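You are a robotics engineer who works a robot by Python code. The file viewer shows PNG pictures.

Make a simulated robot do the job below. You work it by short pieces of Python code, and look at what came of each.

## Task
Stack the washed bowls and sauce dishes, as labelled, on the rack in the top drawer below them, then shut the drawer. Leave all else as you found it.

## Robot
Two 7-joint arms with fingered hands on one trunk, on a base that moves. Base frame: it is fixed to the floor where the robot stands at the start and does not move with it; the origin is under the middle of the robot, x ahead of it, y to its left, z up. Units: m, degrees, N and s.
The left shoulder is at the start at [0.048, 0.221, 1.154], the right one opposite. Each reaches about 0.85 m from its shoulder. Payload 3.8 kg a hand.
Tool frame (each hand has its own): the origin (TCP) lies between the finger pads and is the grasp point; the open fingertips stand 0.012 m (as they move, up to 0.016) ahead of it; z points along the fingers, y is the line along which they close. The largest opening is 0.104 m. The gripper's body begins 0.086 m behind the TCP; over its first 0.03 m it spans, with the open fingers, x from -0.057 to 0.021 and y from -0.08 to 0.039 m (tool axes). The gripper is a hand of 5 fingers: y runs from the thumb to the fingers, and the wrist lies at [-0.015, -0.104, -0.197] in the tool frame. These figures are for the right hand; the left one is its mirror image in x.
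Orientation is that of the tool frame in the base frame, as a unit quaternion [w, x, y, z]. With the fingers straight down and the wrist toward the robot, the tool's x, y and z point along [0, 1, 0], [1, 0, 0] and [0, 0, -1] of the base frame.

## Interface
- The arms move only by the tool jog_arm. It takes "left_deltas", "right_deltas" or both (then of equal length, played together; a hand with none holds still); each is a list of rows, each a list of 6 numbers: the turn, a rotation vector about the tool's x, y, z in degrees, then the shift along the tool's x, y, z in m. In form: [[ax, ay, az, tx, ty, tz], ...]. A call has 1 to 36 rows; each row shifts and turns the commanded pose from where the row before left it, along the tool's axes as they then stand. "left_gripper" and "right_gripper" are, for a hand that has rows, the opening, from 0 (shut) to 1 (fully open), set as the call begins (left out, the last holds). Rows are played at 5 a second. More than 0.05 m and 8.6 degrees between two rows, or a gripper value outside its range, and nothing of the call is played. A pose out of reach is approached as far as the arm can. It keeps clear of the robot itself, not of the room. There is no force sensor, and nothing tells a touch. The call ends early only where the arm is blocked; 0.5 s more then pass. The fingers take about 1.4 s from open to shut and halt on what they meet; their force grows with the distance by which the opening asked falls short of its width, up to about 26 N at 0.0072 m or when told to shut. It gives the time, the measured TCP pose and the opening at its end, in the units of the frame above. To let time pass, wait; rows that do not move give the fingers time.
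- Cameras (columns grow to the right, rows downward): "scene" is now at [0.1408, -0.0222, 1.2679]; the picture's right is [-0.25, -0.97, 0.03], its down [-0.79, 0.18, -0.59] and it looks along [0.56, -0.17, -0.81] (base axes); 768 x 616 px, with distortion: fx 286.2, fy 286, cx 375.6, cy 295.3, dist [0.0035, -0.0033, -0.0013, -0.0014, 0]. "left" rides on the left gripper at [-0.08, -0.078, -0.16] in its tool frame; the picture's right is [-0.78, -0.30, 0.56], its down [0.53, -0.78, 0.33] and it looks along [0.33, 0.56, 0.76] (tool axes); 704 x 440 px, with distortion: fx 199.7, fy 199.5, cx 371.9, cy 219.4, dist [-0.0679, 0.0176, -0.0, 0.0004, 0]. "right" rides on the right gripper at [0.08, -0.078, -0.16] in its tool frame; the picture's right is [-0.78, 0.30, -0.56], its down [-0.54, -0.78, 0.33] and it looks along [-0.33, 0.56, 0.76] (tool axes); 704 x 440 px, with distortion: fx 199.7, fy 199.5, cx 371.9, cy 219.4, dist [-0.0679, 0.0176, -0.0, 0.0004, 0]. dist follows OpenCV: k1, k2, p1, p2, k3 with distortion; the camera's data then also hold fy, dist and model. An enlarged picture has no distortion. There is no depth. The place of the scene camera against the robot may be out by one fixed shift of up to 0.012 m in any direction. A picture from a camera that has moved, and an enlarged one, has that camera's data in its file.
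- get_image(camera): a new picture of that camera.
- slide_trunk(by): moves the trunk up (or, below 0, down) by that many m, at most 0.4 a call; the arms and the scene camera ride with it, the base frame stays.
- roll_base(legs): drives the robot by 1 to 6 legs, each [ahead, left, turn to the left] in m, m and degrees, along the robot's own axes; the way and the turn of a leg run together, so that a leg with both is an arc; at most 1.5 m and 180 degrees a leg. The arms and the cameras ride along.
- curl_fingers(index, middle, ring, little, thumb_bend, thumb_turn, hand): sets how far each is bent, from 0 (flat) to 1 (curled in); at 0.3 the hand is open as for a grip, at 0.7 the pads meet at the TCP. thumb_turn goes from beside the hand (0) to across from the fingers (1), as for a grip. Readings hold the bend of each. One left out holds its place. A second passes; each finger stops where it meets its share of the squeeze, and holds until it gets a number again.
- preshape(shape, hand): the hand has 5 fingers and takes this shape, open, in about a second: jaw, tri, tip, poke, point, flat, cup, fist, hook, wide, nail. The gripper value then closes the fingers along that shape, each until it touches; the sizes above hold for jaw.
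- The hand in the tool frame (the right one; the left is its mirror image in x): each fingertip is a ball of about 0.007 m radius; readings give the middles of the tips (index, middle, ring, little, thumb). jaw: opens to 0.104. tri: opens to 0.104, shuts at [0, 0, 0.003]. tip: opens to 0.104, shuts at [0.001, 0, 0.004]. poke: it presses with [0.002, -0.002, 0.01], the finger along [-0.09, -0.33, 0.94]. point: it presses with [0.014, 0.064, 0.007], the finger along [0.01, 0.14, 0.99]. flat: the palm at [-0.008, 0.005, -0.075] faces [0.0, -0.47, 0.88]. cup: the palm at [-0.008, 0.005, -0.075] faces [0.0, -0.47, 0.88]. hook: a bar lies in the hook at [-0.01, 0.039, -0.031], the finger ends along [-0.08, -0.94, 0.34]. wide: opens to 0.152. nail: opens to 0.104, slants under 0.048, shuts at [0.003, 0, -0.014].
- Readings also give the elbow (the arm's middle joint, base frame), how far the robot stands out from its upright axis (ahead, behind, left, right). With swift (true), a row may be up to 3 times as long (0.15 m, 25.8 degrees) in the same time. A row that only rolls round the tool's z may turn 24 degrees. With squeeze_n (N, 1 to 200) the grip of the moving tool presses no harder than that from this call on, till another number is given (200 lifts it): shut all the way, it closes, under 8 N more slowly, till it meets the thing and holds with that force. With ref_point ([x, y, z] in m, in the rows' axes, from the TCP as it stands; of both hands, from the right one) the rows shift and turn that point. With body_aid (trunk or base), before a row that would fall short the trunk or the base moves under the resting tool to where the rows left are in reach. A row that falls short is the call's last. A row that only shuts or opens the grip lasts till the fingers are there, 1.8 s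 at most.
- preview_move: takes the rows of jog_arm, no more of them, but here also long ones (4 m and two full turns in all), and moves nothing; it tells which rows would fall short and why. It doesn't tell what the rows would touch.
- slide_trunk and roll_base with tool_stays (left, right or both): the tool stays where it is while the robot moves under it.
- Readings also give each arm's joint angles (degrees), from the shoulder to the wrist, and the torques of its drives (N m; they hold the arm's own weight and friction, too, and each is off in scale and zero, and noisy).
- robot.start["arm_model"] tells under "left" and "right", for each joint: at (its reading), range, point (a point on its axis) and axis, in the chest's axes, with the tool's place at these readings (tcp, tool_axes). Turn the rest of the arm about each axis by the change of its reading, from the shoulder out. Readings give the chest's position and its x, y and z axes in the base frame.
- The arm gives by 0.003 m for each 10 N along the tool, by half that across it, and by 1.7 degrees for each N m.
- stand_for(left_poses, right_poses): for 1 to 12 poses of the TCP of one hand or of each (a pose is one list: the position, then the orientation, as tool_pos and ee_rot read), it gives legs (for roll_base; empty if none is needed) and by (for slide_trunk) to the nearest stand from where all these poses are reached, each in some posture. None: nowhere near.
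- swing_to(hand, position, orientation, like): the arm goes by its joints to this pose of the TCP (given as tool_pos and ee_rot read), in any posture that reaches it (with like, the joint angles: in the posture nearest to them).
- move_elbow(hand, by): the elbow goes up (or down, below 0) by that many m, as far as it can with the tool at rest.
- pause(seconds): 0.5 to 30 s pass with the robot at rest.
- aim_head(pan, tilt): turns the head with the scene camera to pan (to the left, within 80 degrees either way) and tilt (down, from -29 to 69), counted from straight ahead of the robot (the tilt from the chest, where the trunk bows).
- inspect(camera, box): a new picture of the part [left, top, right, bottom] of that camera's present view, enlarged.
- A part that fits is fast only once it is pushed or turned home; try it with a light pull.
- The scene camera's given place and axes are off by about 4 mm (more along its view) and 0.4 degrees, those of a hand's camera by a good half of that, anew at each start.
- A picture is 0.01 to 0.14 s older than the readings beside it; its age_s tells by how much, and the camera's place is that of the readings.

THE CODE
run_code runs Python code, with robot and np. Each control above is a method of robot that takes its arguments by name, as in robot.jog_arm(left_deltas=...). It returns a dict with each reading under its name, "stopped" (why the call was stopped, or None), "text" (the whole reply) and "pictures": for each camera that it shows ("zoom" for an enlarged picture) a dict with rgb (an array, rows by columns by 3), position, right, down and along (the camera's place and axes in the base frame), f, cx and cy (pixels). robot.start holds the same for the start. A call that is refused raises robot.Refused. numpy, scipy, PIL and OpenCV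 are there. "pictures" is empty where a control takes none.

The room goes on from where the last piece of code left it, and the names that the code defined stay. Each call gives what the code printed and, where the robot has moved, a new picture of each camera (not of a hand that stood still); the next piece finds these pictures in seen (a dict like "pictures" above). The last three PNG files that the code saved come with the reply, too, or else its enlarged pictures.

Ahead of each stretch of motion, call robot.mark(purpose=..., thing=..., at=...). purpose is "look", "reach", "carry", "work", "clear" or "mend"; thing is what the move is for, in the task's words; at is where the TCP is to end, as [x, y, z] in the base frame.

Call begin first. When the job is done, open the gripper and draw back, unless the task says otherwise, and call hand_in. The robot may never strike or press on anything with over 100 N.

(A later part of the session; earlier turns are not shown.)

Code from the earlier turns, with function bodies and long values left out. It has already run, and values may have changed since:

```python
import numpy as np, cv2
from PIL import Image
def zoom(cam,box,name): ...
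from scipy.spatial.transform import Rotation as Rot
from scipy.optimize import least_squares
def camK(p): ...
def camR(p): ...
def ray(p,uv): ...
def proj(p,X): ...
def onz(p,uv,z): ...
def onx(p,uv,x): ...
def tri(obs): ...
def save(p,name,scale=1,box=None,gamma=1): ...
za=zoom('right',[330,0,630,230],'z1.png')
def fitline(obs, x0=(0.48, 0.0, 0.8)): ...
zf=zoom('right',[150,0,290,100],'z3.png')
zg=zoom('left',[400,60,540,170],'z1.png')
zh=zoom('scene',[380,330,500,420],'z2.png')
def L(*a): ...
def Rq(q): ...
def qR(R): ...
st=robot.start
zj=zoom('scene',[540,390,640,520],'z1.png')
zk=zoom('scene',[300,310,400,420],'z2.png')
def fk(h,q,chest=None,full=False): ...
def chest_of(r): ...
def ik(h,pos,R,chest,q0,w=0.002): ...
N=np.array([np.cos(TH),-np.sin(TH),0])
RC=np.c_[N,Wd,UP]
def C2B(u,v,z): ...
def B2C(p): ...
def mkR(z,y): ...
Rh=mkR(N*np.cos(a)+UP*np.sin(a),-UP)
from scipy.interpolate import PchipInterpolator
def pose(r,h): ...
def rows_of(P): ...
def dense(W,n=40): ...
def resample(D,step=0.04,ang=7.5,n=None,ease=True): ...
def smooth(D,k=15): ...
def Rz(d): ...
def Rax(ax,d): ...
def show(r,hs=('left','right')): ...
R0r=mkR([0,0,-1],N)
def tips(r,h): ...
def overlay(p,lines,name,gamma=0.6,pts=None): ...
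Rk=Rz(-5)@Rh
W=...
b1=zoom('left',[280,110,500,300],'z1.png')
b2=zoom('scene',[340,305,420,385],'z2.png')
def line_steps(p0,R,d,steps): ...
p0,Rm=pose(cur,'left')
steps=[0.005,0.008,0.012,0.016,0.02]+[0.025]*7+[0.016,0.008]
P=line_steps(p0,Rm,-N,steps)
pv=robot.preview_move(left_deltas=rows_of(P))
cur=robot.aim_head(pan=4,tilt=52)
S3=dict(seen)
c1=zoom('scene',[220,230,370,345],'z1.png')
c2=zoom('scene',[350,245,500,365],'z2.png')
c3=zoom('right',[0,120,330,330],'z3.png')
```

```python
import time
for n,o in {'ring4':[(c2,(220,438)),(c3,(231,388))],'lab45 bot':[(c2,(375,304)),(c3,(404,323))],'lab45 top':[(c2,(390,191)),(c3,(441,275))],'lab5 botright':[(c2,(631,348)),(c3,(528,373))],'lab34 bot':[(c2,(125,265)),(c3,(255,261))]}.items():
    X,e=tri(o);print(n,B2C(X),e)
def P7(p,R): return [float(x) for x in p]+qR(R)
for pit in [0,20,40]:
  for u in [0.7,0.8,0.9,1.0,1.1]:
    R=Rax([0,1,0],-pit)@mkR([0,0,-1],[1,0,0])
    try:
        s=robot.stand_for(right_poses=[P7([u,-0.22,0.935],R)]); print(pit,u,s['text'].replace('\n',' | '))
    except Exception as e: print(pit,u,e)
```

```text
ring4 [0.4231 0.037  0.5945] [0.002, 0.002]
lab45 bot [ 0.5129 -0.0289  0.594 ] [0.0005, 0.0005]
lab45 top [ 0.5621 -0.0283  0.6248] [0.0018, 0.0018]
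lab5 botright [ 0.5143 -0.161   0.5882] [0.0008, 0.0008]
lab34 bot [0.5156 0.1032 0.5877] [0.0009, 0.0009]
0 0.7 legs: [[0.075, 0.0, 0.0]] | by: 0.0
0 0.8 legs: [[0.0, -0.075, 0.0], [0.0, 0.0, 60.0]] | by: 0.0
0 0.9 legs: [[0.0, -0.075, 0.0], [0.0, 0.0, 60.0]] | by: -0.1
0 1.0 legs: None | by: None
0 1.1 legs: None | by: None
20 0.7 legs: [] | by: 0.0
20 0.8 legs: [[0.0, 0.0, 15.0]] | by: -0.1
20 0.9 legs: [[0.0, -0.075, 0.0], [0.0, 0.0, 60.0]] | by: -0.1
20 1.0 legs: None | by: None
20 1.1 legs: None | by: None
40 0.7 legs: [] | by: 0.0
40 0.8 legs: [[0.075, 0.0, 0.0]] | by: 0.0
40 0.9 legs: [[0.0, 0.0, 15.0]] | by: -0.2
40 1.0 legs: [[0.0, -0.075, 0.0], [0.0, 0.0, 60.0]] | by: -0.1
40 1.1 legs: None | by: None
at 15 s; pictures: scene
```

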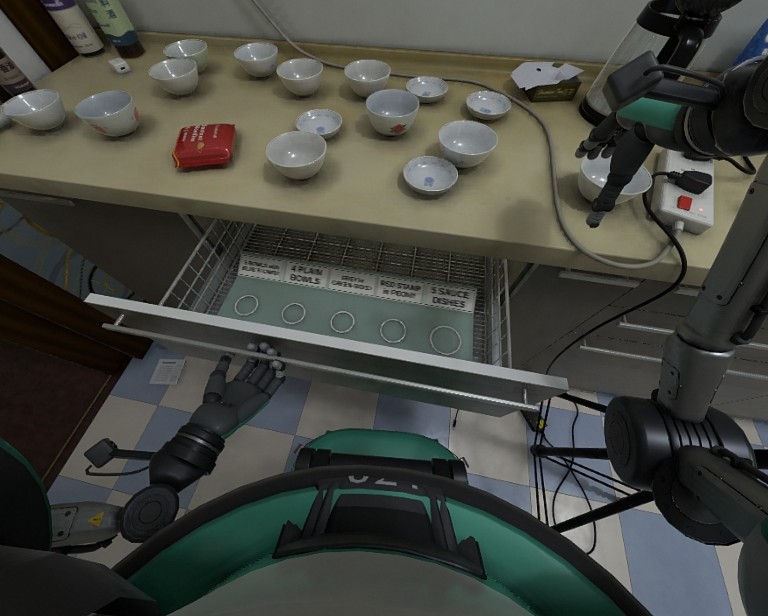

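```python
from scipy.ndimage import map_coordinates, gaussian_filter, gaussian_filter1d
def circ(c,r,n=120,t=None):
    t=np.linspace(0,2*np.pi,n,endpoint=False) if t is None else t
    return np.array(c)+r*np.c_[np.cos(t),np.sin(t),0*t]
def zoom_on(cam,c,r,full=None,minw=None):
    full=full or robot.get_image(camera=cam)['pictures'][cam]
    uv=proj(full,np.r_[circ(c,r*1.25,24),circ(np.array(c)-[0,0,0.06],r*0.6,12)])
    H,Wi=full['rgb'].shape[:2]
    lo=uv.min(0);hi=uv.max(0);m=(lo+hi)/2;w=max(hi[0]-lo[0],(hi[1]-lo[1])*Wi/H,minw or Wi/6.);h=w*H/Wi
    l=int(np.clip(m[0]-w/2,0,Wi-w));t=int(np.clip(m[1]-h/2,0,H-h))
    return robot.inspect(camera=cam,box=[l,t,int(l+w),int(t+h)])['pictures']['zoom']
def ridge_pts(p,c,r,span=0.006,n=120):
    g=gaussian_filter(p['rgb'][:,:,2].astype(float),0.8)
    t=np.linspace(0,2*np.pi,n,endpoint=False)
    uv=proj(p,circ(c,r,t=t)); tg=np.roll(uv,-1,0)-np.roll(uv,1,0); nr=np.c_[tg[:,1],-tg[:,0]]; nr/=np.linalg.norm(nr,axis=1,keepdims=True)
    pxm=p['f']/((np.array(c)-p['position'])@p['along'])
    s=np.arange(-span*pxm-8,span*pxm+8,0.25); out=[]
    sg=max(0.0007*pxm,1.0)*4
    for a,b in zip(uv,nr):
        xy=a+s[:,None]*b
        if xy.min()<1 or xy[:,0].max()>g.shape[1]-2 or xy[:,1].max()>g.shape[0]-2: continue
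        v=map_coordinates(g,[xy[:,1],xy[:,0]],order=1)
        d=-gaussian_filter1d(v,sg,order=2); d[abs(s)>span*pxm]=-1e9
        i=d.argmax(); out.append(xy[i])
    return np.array(out)
def fit_rim(ps,c,r,fixz=False,fixr=False,spans=(0.012,0.006,0.003,0.002)):
    x=np.r_[c,r].astype(float); free=[0,1]+([] if fixz else [2])+([] if fixr else [3])
    for sp in spans:
        E=[ridge_pts(p,x[:3],x[3],sp) for p in ps]
        Rs=[ray(p,e) for p,e in zip(ps,E)]
        def f(y):
            xx=x.copy();xx[free]=y;o=[]
            for p,v in zip(ps,Rs):
                P0=np.array(p['position']);X=P0+v*((xx[2]-P0[2])/v[:,2])[:,None]
                d=X[:,:2]-xx[:2];dn=np.linalg.norm(d,axis=1);nn=d/dn[:,None]
                k=np.abs(v[:,2])/np.sqrt(v[:,2]**2+(np.sum(v[:,:2]*nn,1))**2)
                o.append((dn-xx[3])*k)
            return np.concatenate(o)
        s=least_squares(f,x[free],loss='cauchy',f_scale=max(sp/6,0.0004)); x[free]=s.x
    return x,float(np.mean(abs(s.fun)<0.0006))
def tile(ims,name,cols=3,w=384):
    ims=[Image.fromarray(i).resize((w,int(w*0.8)),Image.LANCZOS) for i in ims]
    rows=(len(ims)+cols-1)//cols; T=Image.new('RGB',(w*cols,int(w*0.8)*rows))
    for i,im in enumerate(ims): T.paste(im,((i%cols)*w,(i//cols)*int(w*0.8)))
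    T.save(name)
def draw(p,pts,gamma=0.75,col=(255,0,0),im=None,rad=2):
    im=(255*(p['rgb']/255.)**gamma).astype(np.uint8).copy() if im is None else im
    for q in proj(p,pts).reshape(-1,2):
        if abs(q).max()<3000: cv2.circle(im,(int(round(q[0])),int(round(q[1]))),rad,col,-1)
    return im
PC={'A':[0.618,0.189,0.94],'B':[0.797,0.021,0.94],'C':[0.681,-0.127,0.94],'D':[0.621,-0.061,0.905],'E':[0.784,0.182,0.905],'F':[0.955,-0.06,0.905],'G':[0.886,-0.2025,0.905],'H':[0.944,0.086,0.94],'I':[0.94,0.249,0.94],'J':[1.034,0.384,0.94],'K':[1.056,0.581,0.94],'L':[0.938,0.565,0.94],'M':[0.763,0.641,0.94],'N':[0.765,0.814,0.94],'O':[0.592,-0.369,0.94],'P':[0.661,-0.8365,0.905],'Q':[0.6115,-1.01,0.94]}
fr=robot.get_image(camera='right')['pictures']['right']; fs=robot.get_image(camera='scene')['pictures']['scene']
ims=[];ZZ={}
for k in 'DCBG':
    r0=0.047 if k in 'DEFGP' else 0.056
    ps=[zoom_on('scene',PC[k],r0,fs),zoom_on('right',PC[k],r0,fr)];ZZ[k]=ps
    x,q=fit_rim(ps,PC[k],r0);print(k,B2C(x[:3]),x[3],q)
    ims+=[draw(p,circ(x[:3],x[3],24)) for p in ps]
tile(ims,'z1.png',cols=4)
```

```text
D [0.6246 0.0094 0.9034] 0.051057480358418346 0.5875
C [ 0.7028 -0.0506  0.9346] 0.05562305626670917 0.625
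B [0.797  0.1134 0.9389] 0.05641807648351541 0.5875
G [ 0.904  -0.1001  0.9052] 0.05097968306273576 0.5833333333333334
at 15 s; pictures: z1.png
```

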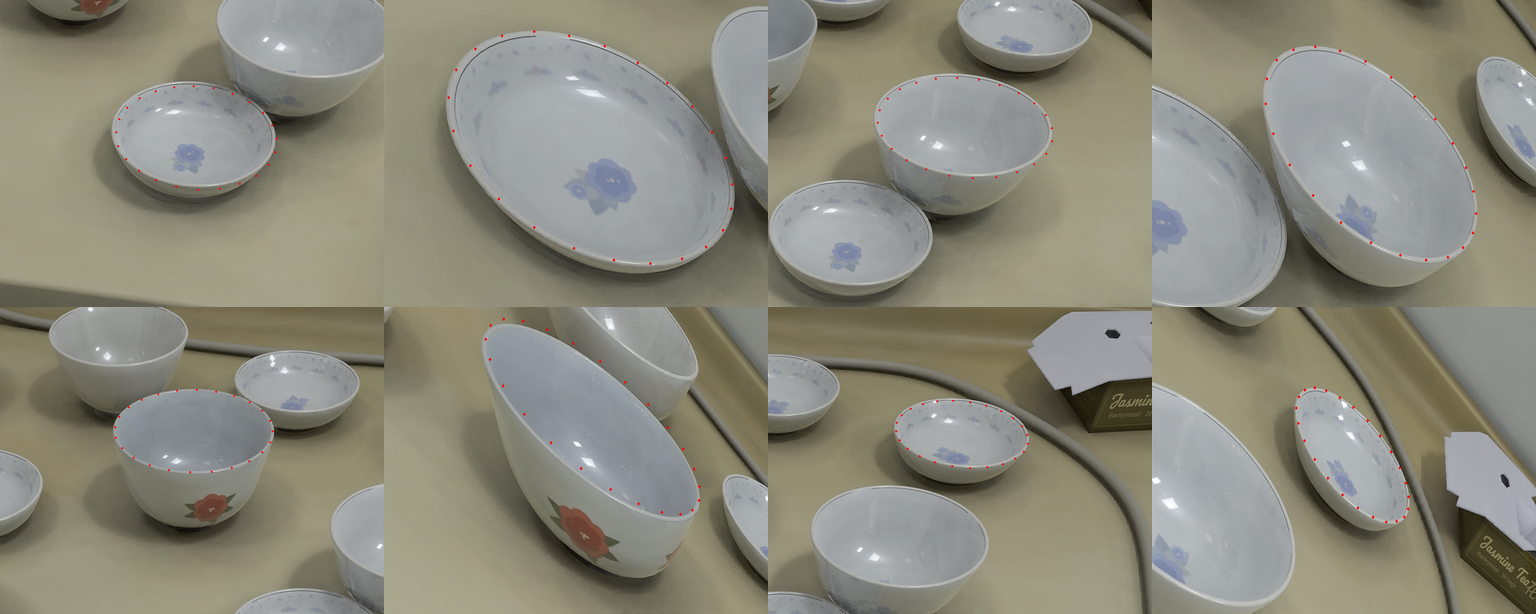

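```python
ims=[];OBS=[]
def rimobs(p,c,r0):
    best=None
    for dz in [0]:
      for dx,dy in [(0,0),(0.006,0),(-0.006,0),(0,0.006),(0,-0.006),(0.012,0),(-0.012,0)]:
        x,q=fit_rim([p],np.array(c)+[dx,dy,0],r0,fixz=True,spans=(0.005,0.003,0.002))
        if best is None or q>best[1]: best=(x,q)
    x,q=best
    return x,q,ridge_pts(p,x[:3],x[3],0.0012)
for k in 'ABCDEFGHIJKLMN':
    r0=0.051 if k in 'DEFGP' else 0.056
    c=np.array(PC[k]);
    if k not in 'DEFGP': c=c+(c-fs['position'])*0.012
    p=zoom_on('scene',c,r0,fs); x,q,e=rimobs(p,c,r0); OBS.append(('scene',k,p,e,x))
    print(k,B2C(x[:3]),round(x[3],4),round(q,2)); ims.append(draw(p,circ(x[:3],x[3],24)))
tile(ims,'z1.png',cols=5,w=320)
ims=[]
for k,c in {'D':C2B(0.6246,0.0094,0.9034),'C':C2B(0.7028,-0.0506,0.9346),'B':C2B(0.79,0.113,0.9389),'G':C2B(0.904,-0.1,0.905),'F':np.array(PC['F'])}.items():
    r0=0.051 if k in 'DEFGP' else 0.056
    p=zoom_on('right',c,r0,fr); x,q,e=rimobs(p,c,r0); OBS.append(('right',k,p,e,x))
    print(k,B2C(x[:3]),round(x[3],4),round(q,2)); ims.append(draw(p,circ(x[:3],x[3],24)))
tile(ims,'z2.png',cols=3)
```

```text
A [0.6107 0.2668 0.9362] 0.0556 1.0
B [0.8028 0.1142 0.9362] 0.0569 1.0
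C [ 0.7035 -0.0488  0.9362] 0.0557 1.0
D [0.626  0.0115 0.905 ] 0.0511 0.94
E [0.7598 0.2724 0.905 ] 0.051 0.89
F [0.9592 0.0501 0.905 ] 0.051 1.0
G [ 0.907  -0.1001  0.905 ] 0.0511 0.99
H [0.9414 0.1977 0.9362] 0.0556 1.0
I [0.9212 0.3627 0.9362] 0.0556 1.0
J [0.996  0.5085 0.9362] 0.0555 0.97
K [0.9852 0.7052 0.9362] 0.0554 0.97
L [0.8708 0.6746 0.9362] 0.0554 0.97
M [0.6904 0.7341 0.9362] 0.0566 0.98
N [0.6713 0.9066 0.9362] 0.0553 0.95
D [0.6244 0.0093 0.9034] 0.0509 0.86
C [ 0.7025 -0.0507  0.9346] 0.0555 1.0
B [0.7912 0.1106 0.9389] 0.0559 1.0
G [ 0.9039 -0.1002  0.905 ] 0.0509 0.97
F [0.9542 0.0489 0.905 ] 0.0508 1.0
at 15 s; pictures: z1.png, z2.png
```

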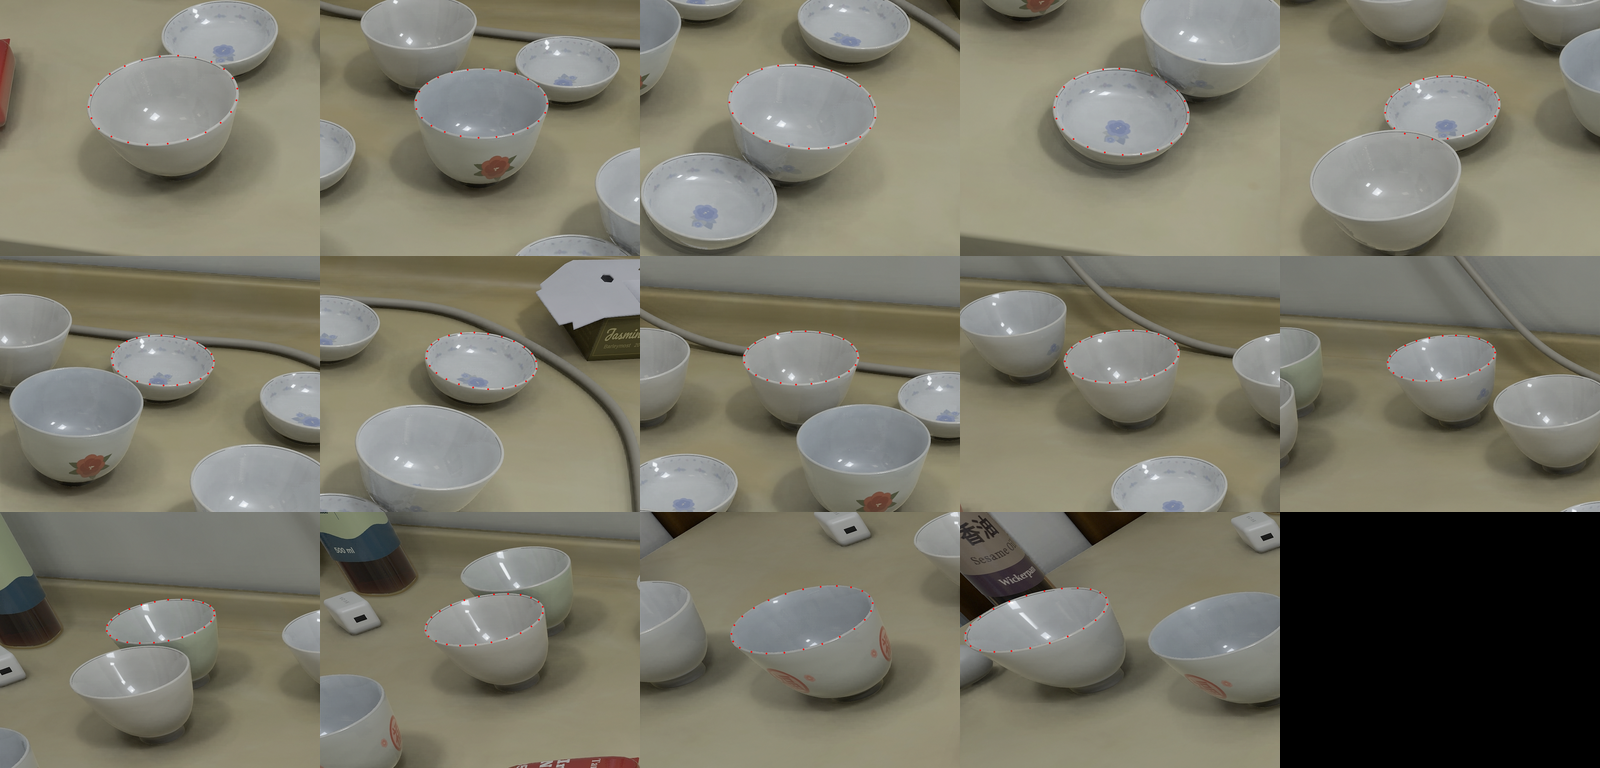

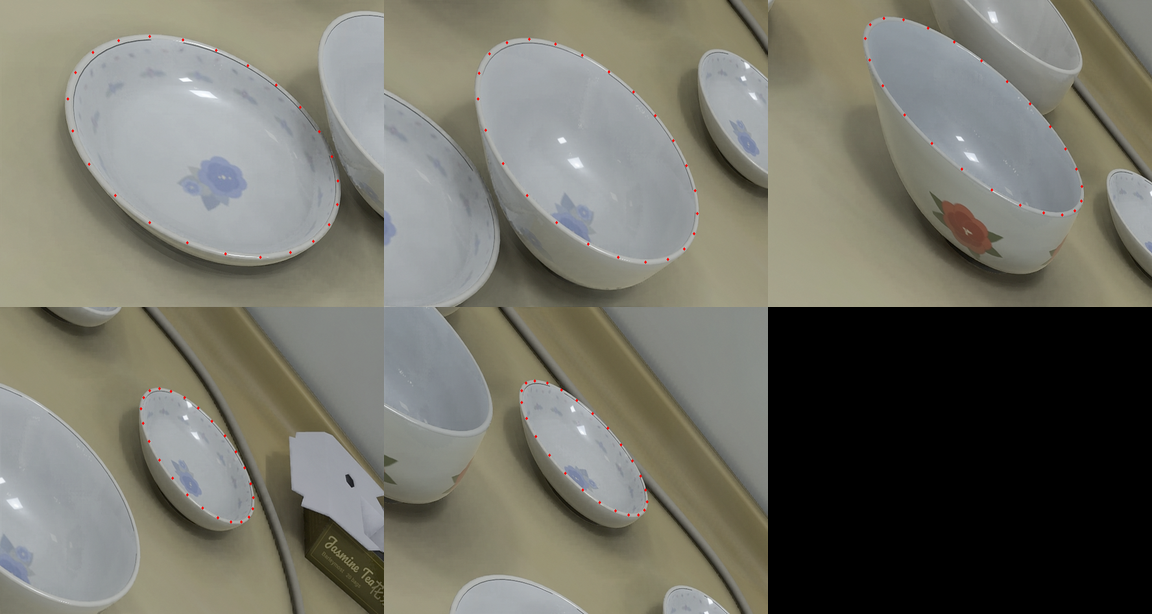

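```python
CAL={'scene':np.zeros(6),'right':np.zeros(6),'left':np.zeros(6)}
def corr(p,cam,c=None):
    c=CAL[cam] if c is None else c
    R=camR(p).T; U,_,Vt=np.linalg.svd(R); R=U@Vt
    R2=R@Rot.from_rotvec(np.radians(c[3:])).as_matrix()
    q=dict(p); q['position']=np.array(p['position'])+R@c[:3]; q['right'],q['down'],q['along']=R2.T
    return q
def rim_res(p,e,c,r):
    v=ray(p,e);P0=np.array(p['position']);X=P0+v*((c[2]-P0[2])/v[:,2])[:,None]
    d=X[:,:2]-c[:2];dn=np.linalg.norm(d,axis=1);nn=d/dn[:,None]
    k=np.abs(v[:,2])/np.sqrt(v[:,2]**2+(np.sum(v[:,:2]*nn,1))**2)
    return (dn-r)*k
keys='ABCDEFGHIJKLMN'
typ=lambda k: 1 if k in 'DEFGP' else (2 if k in 'BM' else 0)
x0=np.r_[np.zeros(12),[0.9362,0.0556,0.905,0.051,0.94,0.056],np.concatenate([[o[4][:2] for o in OBS if o[1]==k][0] for k in keys])]
TIPOBS=[]
T0r=np.array(st['right_tool_pos'])+np.array(st['right_fingertips'])@Rq(st['right_ee_rot']).T
T0l=np.array(st['left_tool_pos'])+np.array(st['left_fingertips'])@Rq(st['left_ee_rot']).T
TIPOBS+=[(zj,T0r[0],(245,130)),(zj,T0r[1],(297,147)),(zk,T0l[0],(492,222)),(zk,T0l[1],(447,208)),(b2,tips(cur,'left')[3]*0+C2B(0.5044,0.205,0.8086),(565,252))]
def ba(x):
    cs,cr=x[:6],x[6:12]; o=[cs[:3]/0.008,cs[3:]/0.4,cr[:3]/0.0025,cr[3:]/0.25]
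    for cam,k,p,e,_ in OBS:
        t=typ(k);i=keys.index(k)
        o.append(rim_res(corr(p,cam,cs if cam=='scene' else cr),e[::3],np.r_[x[18+2*i:20+2*i],x[12+2*t]],x[13+2*t])/0.0008)
    for p,X,uv in TIPOBS:
        q=corr(p,'scene',cs);v=ray(q,uv);d=X-q['position'];o.append((d-v*(d@v))/0.0015)
    return np.concatenate(o)
s=least_squares(ba,x0,loss='soft_l1',x_scale=np.r_[[.003]*3,[.3]*3,[.003]*3,[.3]*3,[.003]*(len(x0)-12)])
print(s.x[:6],s.x[6:12],s.x[12:18]); J=s.jac; print(np.sqrt(np.diag(np.linalg.inv(J.T@J)))[:18])
CAL['scene']=s.x[:6];CAL['right']=s.x[6:12]
for i,k in enumerate(keys):
    PC[k]=np.r_[s.x[18+2*i:20+2*i],s.x[12+2*typ(k)]]; print(k,B2C(PC[k]))
for n,o in {'ring4':[(c2,(220,438)),(c3,(231,388))],'lab45 bot':[(c2,(375,304)),(c3,(404,323))],'lab45 top':[(c2,(390,191)),(c3,(441,275))],'lab5 botright':[(c2,(631,348)),(c3,(528,373))],'lab34 bot':[(c2,(125,265)),(c3,(255,261))]}.items():
    X,e=tri([(corr(o[0][0],'scene'),o[0][1]),(corr(o[1][0],'right'),o[1][1])]);print(n,B2C(X),e)
```

```text
[ 0.0049  0.0018  0.0028  0.0469 -0.173  -0.0856] [ 0.      0.0003 -0.0005 -0.1457 -0.1618  0.2446] [0.935  0.0554 0.9051 0.0506 0.9396 0.0558]
[0.0011 0.001  0.0019 0.0569 0.0997 0.1568 0.0016 0.0013 0.0024 0.1207
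 0.1173 0.1405 0.0028 0.0005 0.003  0.0005 0.0027 0.0005]
A [0.6088 0.2629 0.935 ]
B [0.7905 0.1101 0.9396]
C [ 0.701  -0.0509  0.935 ]
D [0.6225 0.0089 0.9051]
E [0.7556 0.2682 0.9051]
F [0.953  0.048  0.9051]
G [ 0.9011 -0.1008  0.9051]
H [0.9382 0.195  0.935 ]
I [0.9184 0.3595 0.935 ]
J [0.9933 0.5055 0.935 ]
K [0.983  0.7024 0.935 ]
L [0.8686 0.6714 0.935 ]
M [0.6807 0.7203 0.9396]
N [0.6694 0.9034 0.935 ]
ring4 [0.4208 0.0357 0.6018] [0.0, 0.0]
lab45 bot [ 0.5095 -0.0293  0.6008] [0.0011, 0.0011]
lab45 top [ 0.5583 -0.0288  0.6306] [0.0003, 0.0003]
lab5 botright [ 0.5106 -0.1595  0.595 ] [0.0005, 0.0005]
lab34 bot [0.5124 0.1011 0.5946] [0.001, 0.001]
at 15 s; pictures: none, as the robot has not moved
```

```python
pI=[o[2] for o in OBS if o[1]=='I'][0]; pG=[o[2] for o in OBS if o[1]=='G'][0]
d1=zoom('scene',[262,45,342,109],'z1.png'); save(d1,'z1.png',gamma=0.7)
d2=zoom('scene',[452,75,524,133],'z2.png'); save(d2,'z2.png',gamma=0.7)
save(za,'z3.png',scale=2,gamma=0.7)
```

```text
at 15 s; pictures: z1.png, z2.png, z3.png
```

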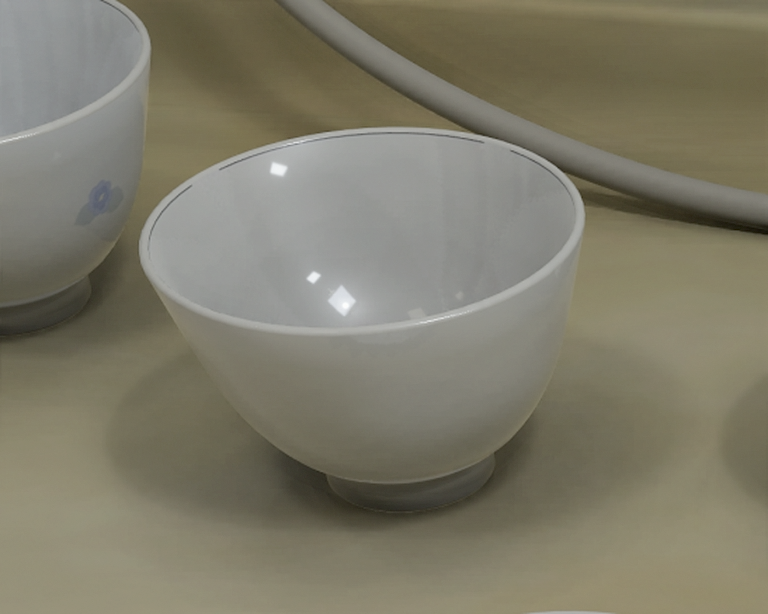

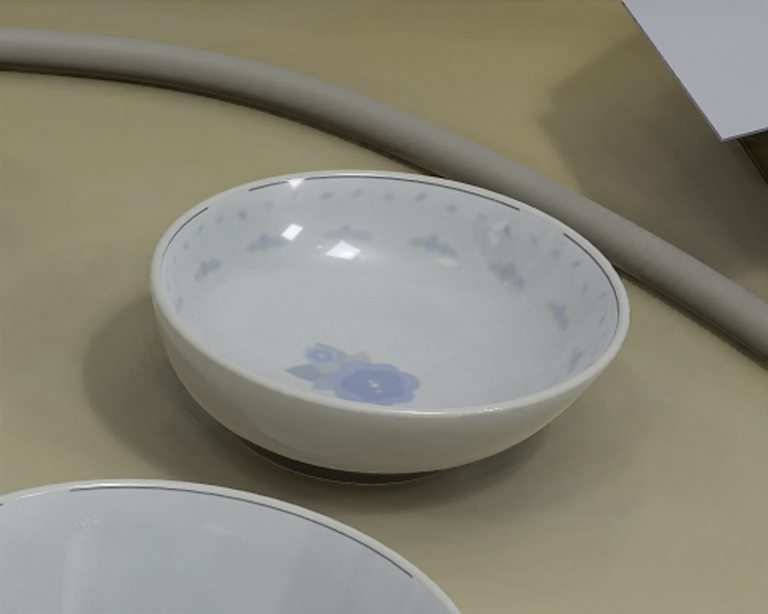

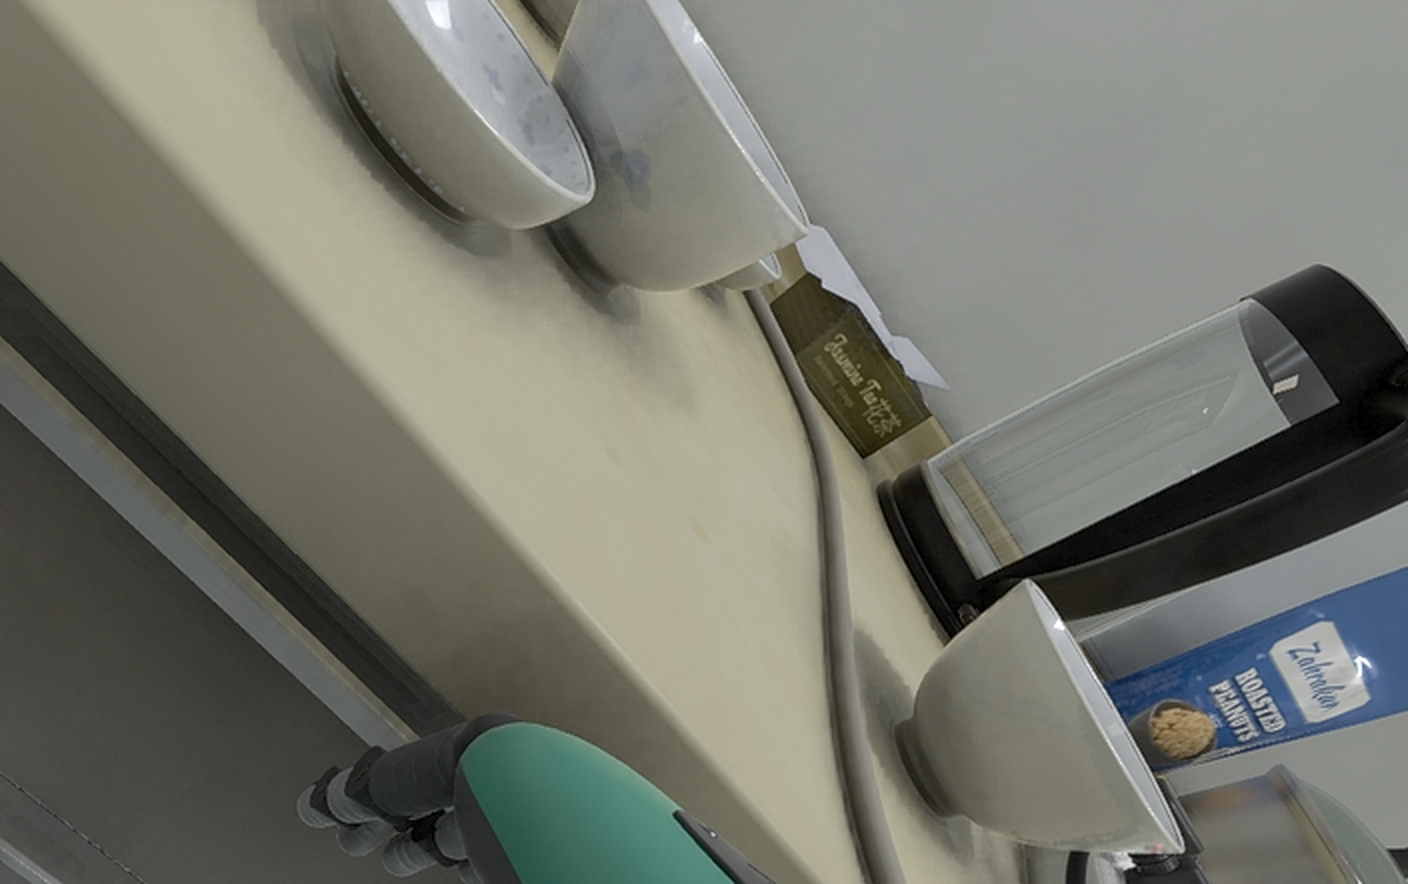

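```python
def prof_from(p,c,pts,zs):
    v=ray(p,pts);P0=np.array(p['position']);out=[]
    for z in zs:
        X=P0+v*((z-P0[2])/v[:,2])[:,None]; out.append(np.linalg.norm(X[:,:2]-c[:2],axis=1).min())
    return np.array(out)
def interp_pts(pts,n=20):
    pts=np.array(pts,float);t=np.arange(len(pts));tt=np.linspace(0,len(pts)-1,n*len(pts))
    return np.c_[PchipInterpolator(t,pts[:,0])(tt),PchipInterpolator(t,pts[:,1])(tt)]
zs=np.arange(0.935,0.874,-0.005)
q=corr(d1,'scene')
print(zs)
print(prof_from(q,PC['I'],interp_pts([(141,262),(160,302),(200,362),(240,417),(280,452),(325,473),(380,484),(430,481),(490,456),(520,427),(550,378),(570,305),(584,225)]),zs))
print('foot',prof_from(q,PC['I'],interp_pts([(327,483),(345,502),(395,513),(450,505),(485,487),(496,462)]),zs))
for z in [0.872,0.875,0.878,0.881]:
    X=onz(q,[(329,488),(345,502),(395,513),(450,505),(485,487),(495,467)],z);print(z,np.linalg.norm(X[:,:2]-PC['I'][:2],axis=1))
q=corr(d2,'scene');zs2=np.arange(0.905,0.874,-0.003);print(zs2)
print(prof_from(q,PC['G'],interp_pts([(151,285),(160,335),(185,390),(240,437),(300,461),(370,473),(440,470),(510,447),(560,414),(600,376),(628,325)]),zs2))
for z in [0.872,0.875,0.878,0.881]:
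    X=onz(q,[(245,446),(290,470),(360,484),(410,482),(440,472)],z);print(z,np.linalg.norm(X[:,:2]-PC['G'][:2],axis=1))
q=corr(za,'right')
print('C',prof_from(q,PC['C'],interp_pts(np.array([(622,284),(650,292),(690,289),(740,268),(800,239)])/2),zs))
print('D',prof_from(q,PC['D'],interp_pts(np.array([(475,217),(500,227),(525,229),(555,220),(590,203)])/2),zs2))
print('D flower',B2C(tri([(corr(ZZ['D'][0],'scene'),(380,306)),(corr(ZZ['D'][1],'right'),(424,256))])[0]))
RINGS=[]
for p,uv,r0 in [(c1,(136,399),0.026),(c1,(376,440),0.026),(c1,(626,484),0.026),(c2,(220,438),0.026),(c2,(488,487),0.032)]:
    q=corr(p,'scene');x,qq=fit_rim([q],onz(q,uv,0.601),r0,fixz=True,spans=(0.008,0.004,0.002)); print(B2C(x[:3]),x[3],qq); RINGS.append(x[:3])
q=corr(S3['scene'],'scene')
for z in [0.825,0.835]: print('face top',B2C(onz(q,[(91,294),(85,301),(566,380),(567,388)],z)))
print('rack',B2C(onz(q,[(217,221),(160,303),(507,262),(511,364)],0.78)))
```

```text
[0.935 0.93  0.925 0.92  0.915 0.91  0.905 0.9   0.895 0.89  0.885 0.88
 0.875]
[0.0565 0.055  0.0531 0.0512 0.049  0.0468 0.0443 0.0411 0.0366 0.0307
 0.0205 0.0094 0.0018]
foot [0.1294 0.1184 0.1073 0.0963 0.0854 0.0746 0.064  0.0536 0.0437 0.0346
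 0.0272 0.0232 0.0138]
0.872 [0.0257 0.0197 0.0094 0.0104 0.0189 0.0255]
0.875 [0.0234 0.0198 0.0148 0.0152 0.0195 0.0231]
0.878 [0.0229 0.022  0.0209 0.021  0.0221 0.0225]
0.881 [0.0243 0.0258 0.0273 0.0272 0.0263 0.0239]
[0.905 0.902 0.899 0.896 0.893 0.89  0.887 0.884 0.881 0.878 0.875]
[0.0512 0.0507 0.0494 0.0478 0.0459 0.0435 0.0401 0.0347 0.0288 0.0229
 0.017 ]
0.872 [0.0221 0.0173 0.0168 0.0205 0.0236]
0.875 [0.0247 0.0225 0.0224 0.0241 0.0253]
0.878 [0.0284 0.028  0.0281 0.0286 0.0282]
0.881 [0.0328 0.0337 0.0338 0.0335 0.032 ]
C [0.0548 0.0527 0.0507 0.0487 0.0467 0.0447 0.0419 0.0375 0.0326 0.0246
 0.0269 0.0475 0.0721]
D [0.0497 0.0482 0.0464 0.0446 0.0419 0.0381 0.0319 0.0278 0.0284 0.0334
 0.0414]
D flower [0.629  0.0085 0.8849]
[0.4222 0.4254 0.601 ] 0.028228204293573367 0.7583333333333333
[0.4217 0.2958 0.601 ] 0.02827499383064492 0.7833333333333333
[0.4215 0.1663 0.601 ] 0.028270186564129586 0.75
[0.4215 0.0369 0.601 ] 0.03032122995181379 0.7333333333333333
[ 0.4211 -0.0929  0.601 ] 0.03517070700566603 0.7333333333333333
face top [[ 0.2944  0.5655  0.825 ]
 [ 0.2798  0.5662  0.825 ]
 [ 0.2925 -0.2353  0.825 ]
 [ 0.2807 -0.2351  0.825 ]]
face top [[ 0.2908  0.5528  0.835 ]
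 [ 0.2765  0.5534  0.835 ]
 [ 0.2889 -0.2294  0.835 ]
 [ 0.2774 -0.2293  0.835 ]]
rack [[ 0.5378  0.4699  0.78  ]
 [ 0.3178  0.4778  0.78  ]
 [ 0.5379 -0.1761  0.78  ]
 [ 0.3197 -0.1746  0.78  ]]
at 15 s; pictures: none, as the robot has not moved
```

```python
pR,RR=pose(cur,'right')
Rv=mkR([0,0,-1],[1,0,0])
for x in [0.72,0.74,0.76,0.78,0.80,0.82,0.85,0.88]:
    pv=robot.preview_move(right_deltas=rows_of([(pR,RR),(np.array([x,-0.22,0.93]),Rv)])); print(x,pv['text'].split('\n')[0])
def Rtop(yaw): return Rz(yaw)@R0r
for k in 'FGHIJKL':
    for h in ['right','left']:
        out=[]
        for yaw in [-30,0,30]:
            p=PC[k]-[0,0,0.008]
            s=robot.stand_for(**{h+'_poses':[P7(p,Rtop(yaw)),P7(p+[0,0,0.05],Rtop(yaw))]}); out.append(s['text'].replace('\n',' '))
        print(k,h,out)
```

```text
0.72 every row is in reach
0.74 every row is in reach
0.76 every row is in reach
0.78 right hand would fall short: row 1 (row 1: the arm is stretched; short by 0.005 m and 0.0 degrees; the last pose is in reach with the trunk moved by -0.05 m; with body_aid the robot looks for a place from which the rows are in reach)
0.8 right hand would fall short: row 1 (row 1: the arm is stretched; short by 0.024 m and 1.0 degrees; the last pose is in reach with the trunk moved by -0.1 m; with body_aid the robot looks for a place from which the rows are in reach)
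0.82 right hand would fall short: row 1 (row 1: the arm is stretched; short by 0.043 m and 1.0 degrees; the last pose is in reach with the trunk moved by -0.15 m; with body_aid the robot looks for a place from which the rows are in reach)
0.85 right hand would fall short: row 1 (row 1: the arm is stretched; short by 0.072 m and 2.0 degrees; no clear posture reaches the last pose from here; it does with the base 0.1 m ahead and 0.0 to the left and the trunk moved by -0.15; with body_aid the robot looks for a place from which the rows are in reach)
0.88 right hand would fall short: row 1 (row 1: the arm is stretched; short by 0.1 m and 2.0 degrees; no clear posture reaches the last pose from here; it does with the base 0.2 m ahead and 0.0 to the left; with body_aid the robot looks for a place from which the rows are in reach)
F right ['legs: [[0.075, 0.075, 0.0], [0.0, 0.0, 90.0]] by: 0.0', 'legs: [[0.075, 0.075, 0.0], [0.0, 0.0, 90.0]] by: 0.0', 'legs: None by: None']
F left ['legs: [[0.075, 0.075, 0.0], [0.0, 0.0, -90.0]] by: 0.0', 'legs: [[0.075, 0.0, 0.0], [0.0, 0.0, -90.0]] by: 0.0', 'legs: [[0.075, 0.0, 0.0], [0.0, 0.0, -90.0]] by: 0.0']
G right ['legs: [[0.0, -0.075, 0.0], [0.0, 0.0, 60.0]] by: -0.1', 'legs: [[0.0, -0.075, 0.0], [0.0, 0.0, 60.0]] by: -0.1', 'legs: [[0.0, -0.075, 0.0], [0.0, 0.0, 60.0]] by: -0.1']
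G left ['legs: [[0.075, 0.0, 0.0], [0.0, 0.0, -90.0]] by: 0.0', 'legs: [[0.075, 0.0, 0.0], [0.0, 0.0, -90.0]] by: 0.0', 'legs: [[0.075, 0.0, 0.0], [0.0, 0.0, -90.0]] by: -0.1']
H right ['legs: [[0.075, 0.075, 0.0], [0.0, 0.0, 90.0]] by: 0.0', 'legs: [[0.075, 0.075, 0.0], [0.0, 0.0, 90.0]] by: 0.0', 'legs: [[0.075, 0.075, 0.0], [0.0, 0.0, 90.0]] by: 0.0']
H left ['legs: [[0.075, 0.15, 0.0], [0.0, 0.0, -90.0]] by: 0.0', 'legs: [[0.075, 0.15, 0.0], [0.0, 0.0, -90.0]] by: 0.0', 'legs: [[0.075, 0.075, 0.0], [0.0, 0.0, -90.0]] by: 0.0']
I right ['legs: [[0.3, 0.75, 0.0], [0.0, 0.0, 30.0]] by: 0.0', 'legs: [[0.3, 0.75, 0.0], [0.0, 0.0, 30.0]] by: 0.0', 'legs: [[0.075, 0.3, 0.0], [0.0, 0.0, 60.0]] by: -0.1']
I left ['legs: [[0.3, 0.75, 0.0], [0.0, 0.0, -90.0]] by: -0.1', 'legs: [[0.075, 0.3, 0.0], [0.0, 0.0, -90.0]] by: 0.0', 'legs: [[0.075, 0.225, 0.0], [0.0, 0.0, -90.0]] by: 0.0']
J right ['legs: [[0.3, 0.75, 0.0], [0.0, 0.0, 30.0]] by: -0.1', 'legs: [[0.3, 0.75, 0.0], [0.0, 0.0, 30.0]] by: -0.1', 'legs: [[0.3, 0.75, 0.0], [0.0, 0.0, 30.0]] by: -0.1']
J left ['legs: [[0.3, 0.75, 0.0], [0.0, 0.0, -90.0]] by: -0.1', 'legs: [[0.3, 0.75, 0.0], [0.0, 0.0, -90.0]] by: -0.1', 'legs: [[0.3, 0.75, 0.0], [0.0, 0.0, -90.0]] by: -0.1']
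K right ['legs: [[0.3, 0.75, 0.0], [0.0, 0.0, 30.0]] by: -0.1', 'legs: [[0.3, 0.75, 0.0], [0.0, 0.0, 30.0]] by: 0.0', 'legs: [[0.3, 0.75, 0.0], [0.0, 0.0, 30.0]] by: -0.1']
K left ['legs: [[0.3, 0.75, 0.0], [0.0, 0.0, -60.0]] by: 0.0', 'legs: [[0.3, 0.75, 0.0], [0.0, 0.0, -60.0]] by: 0.0', 'legs: [[0.3, 0.75, 0.0], [0.0, 0.0, -60.0]] by: -0.1']
L right ['legs: [[0.3, 0.75, 0.0]] by: -0.1', 'legs: [[0.3, 0.75, 0.0]] by: 0.0', 'legs: [[0.3, 0.75, 0.0]] by: -0.1']
L left ['legs: [[0.225, 0.675, 0.0], [0.0, 0.0, -60.0]] by: 0.0', 'legs: [[0.15, 0.675, 0.0], [0.0, 0.0, -60.0]] by: 0.0', 'legs: [[0.225, 0.675, 0.0], [0.0, 0.0, -60.0]] by: 0.0']
at 15 s; pictures: scene
```

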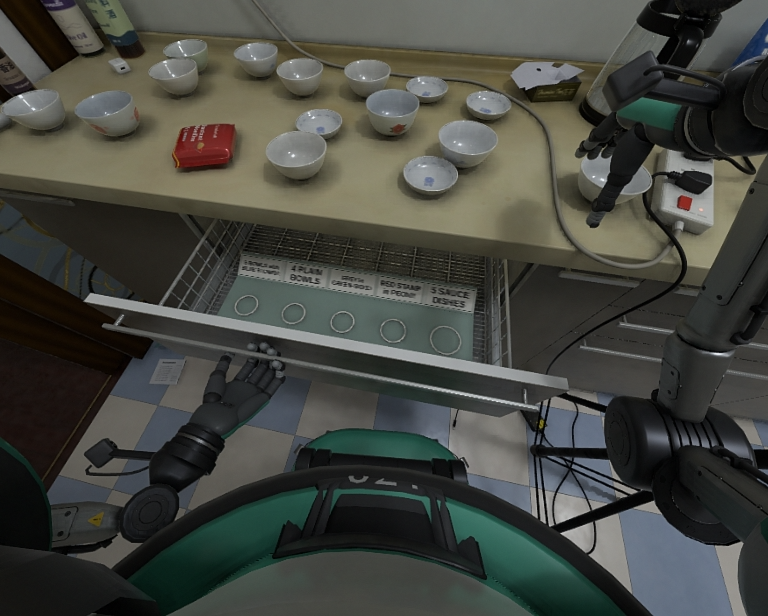

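```python
e1=zoom('scene',[440,245,590,405],'z1.png'); save(e1,'z1.png',gamma=0.7)
e2=zoom('right',[150,230,370,370],'z2.png'); save(e2,'z2.png',gamma=0.7)
e3=zoom('scene',[130,200,290,328],'z3.png'); save(e3,'z3.png',gamma=0.7)
```

```text
at 15 s; pictures: z1.png, z2.png, z3.png
```

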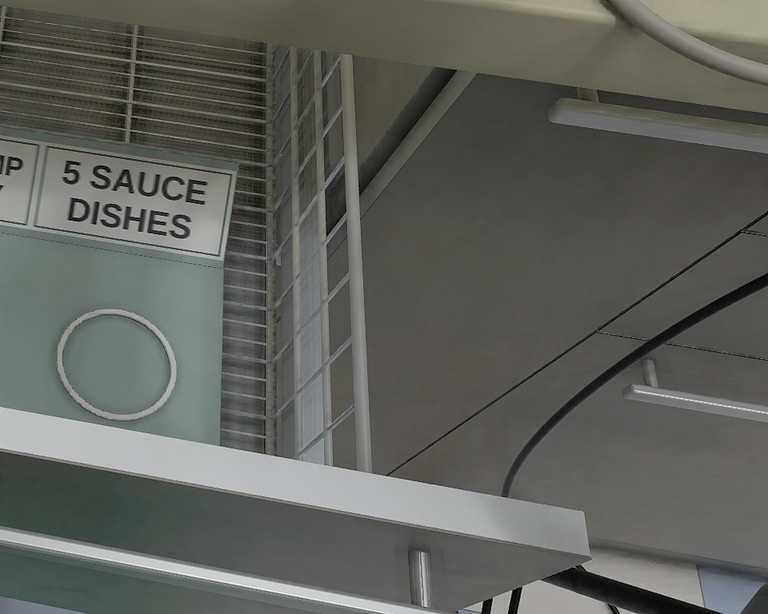

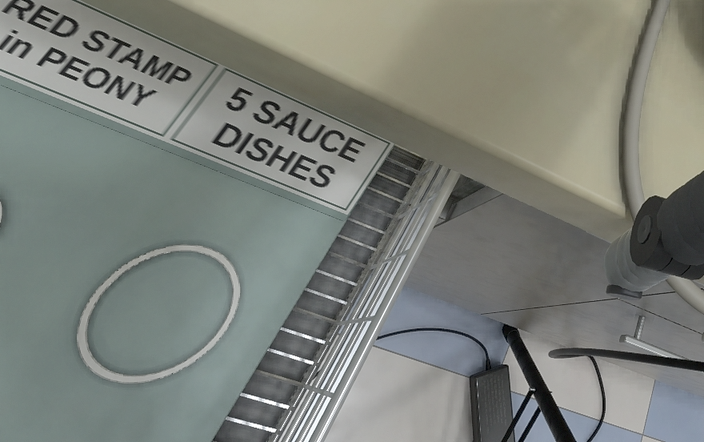

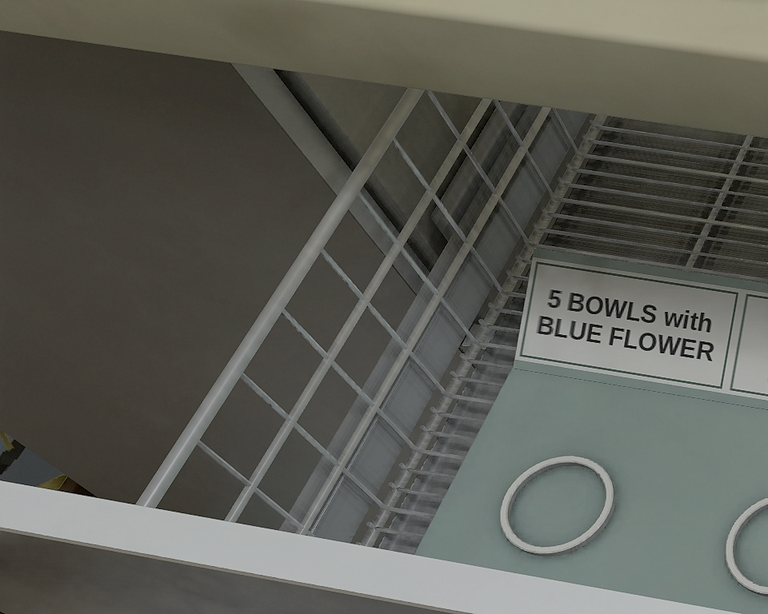

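```python
robot.mark(purpose='look',thing='washed bowls on the right',at=cur['left_tool_pos'])
cur=robot.aim_head(pan=-72,tilt=42)
S4=robot.get_image(camera='scene')['pictures']['scene']
save(S4,'z1.png',scale=1.6,gamma=0.7)
save(robot.get_image(camera='left')['pictures']['left'],'z2.png',scale=1.8,gamma=0.5)
```

```text
at 16 s; pictures: scene, z1.png, z2.png
```

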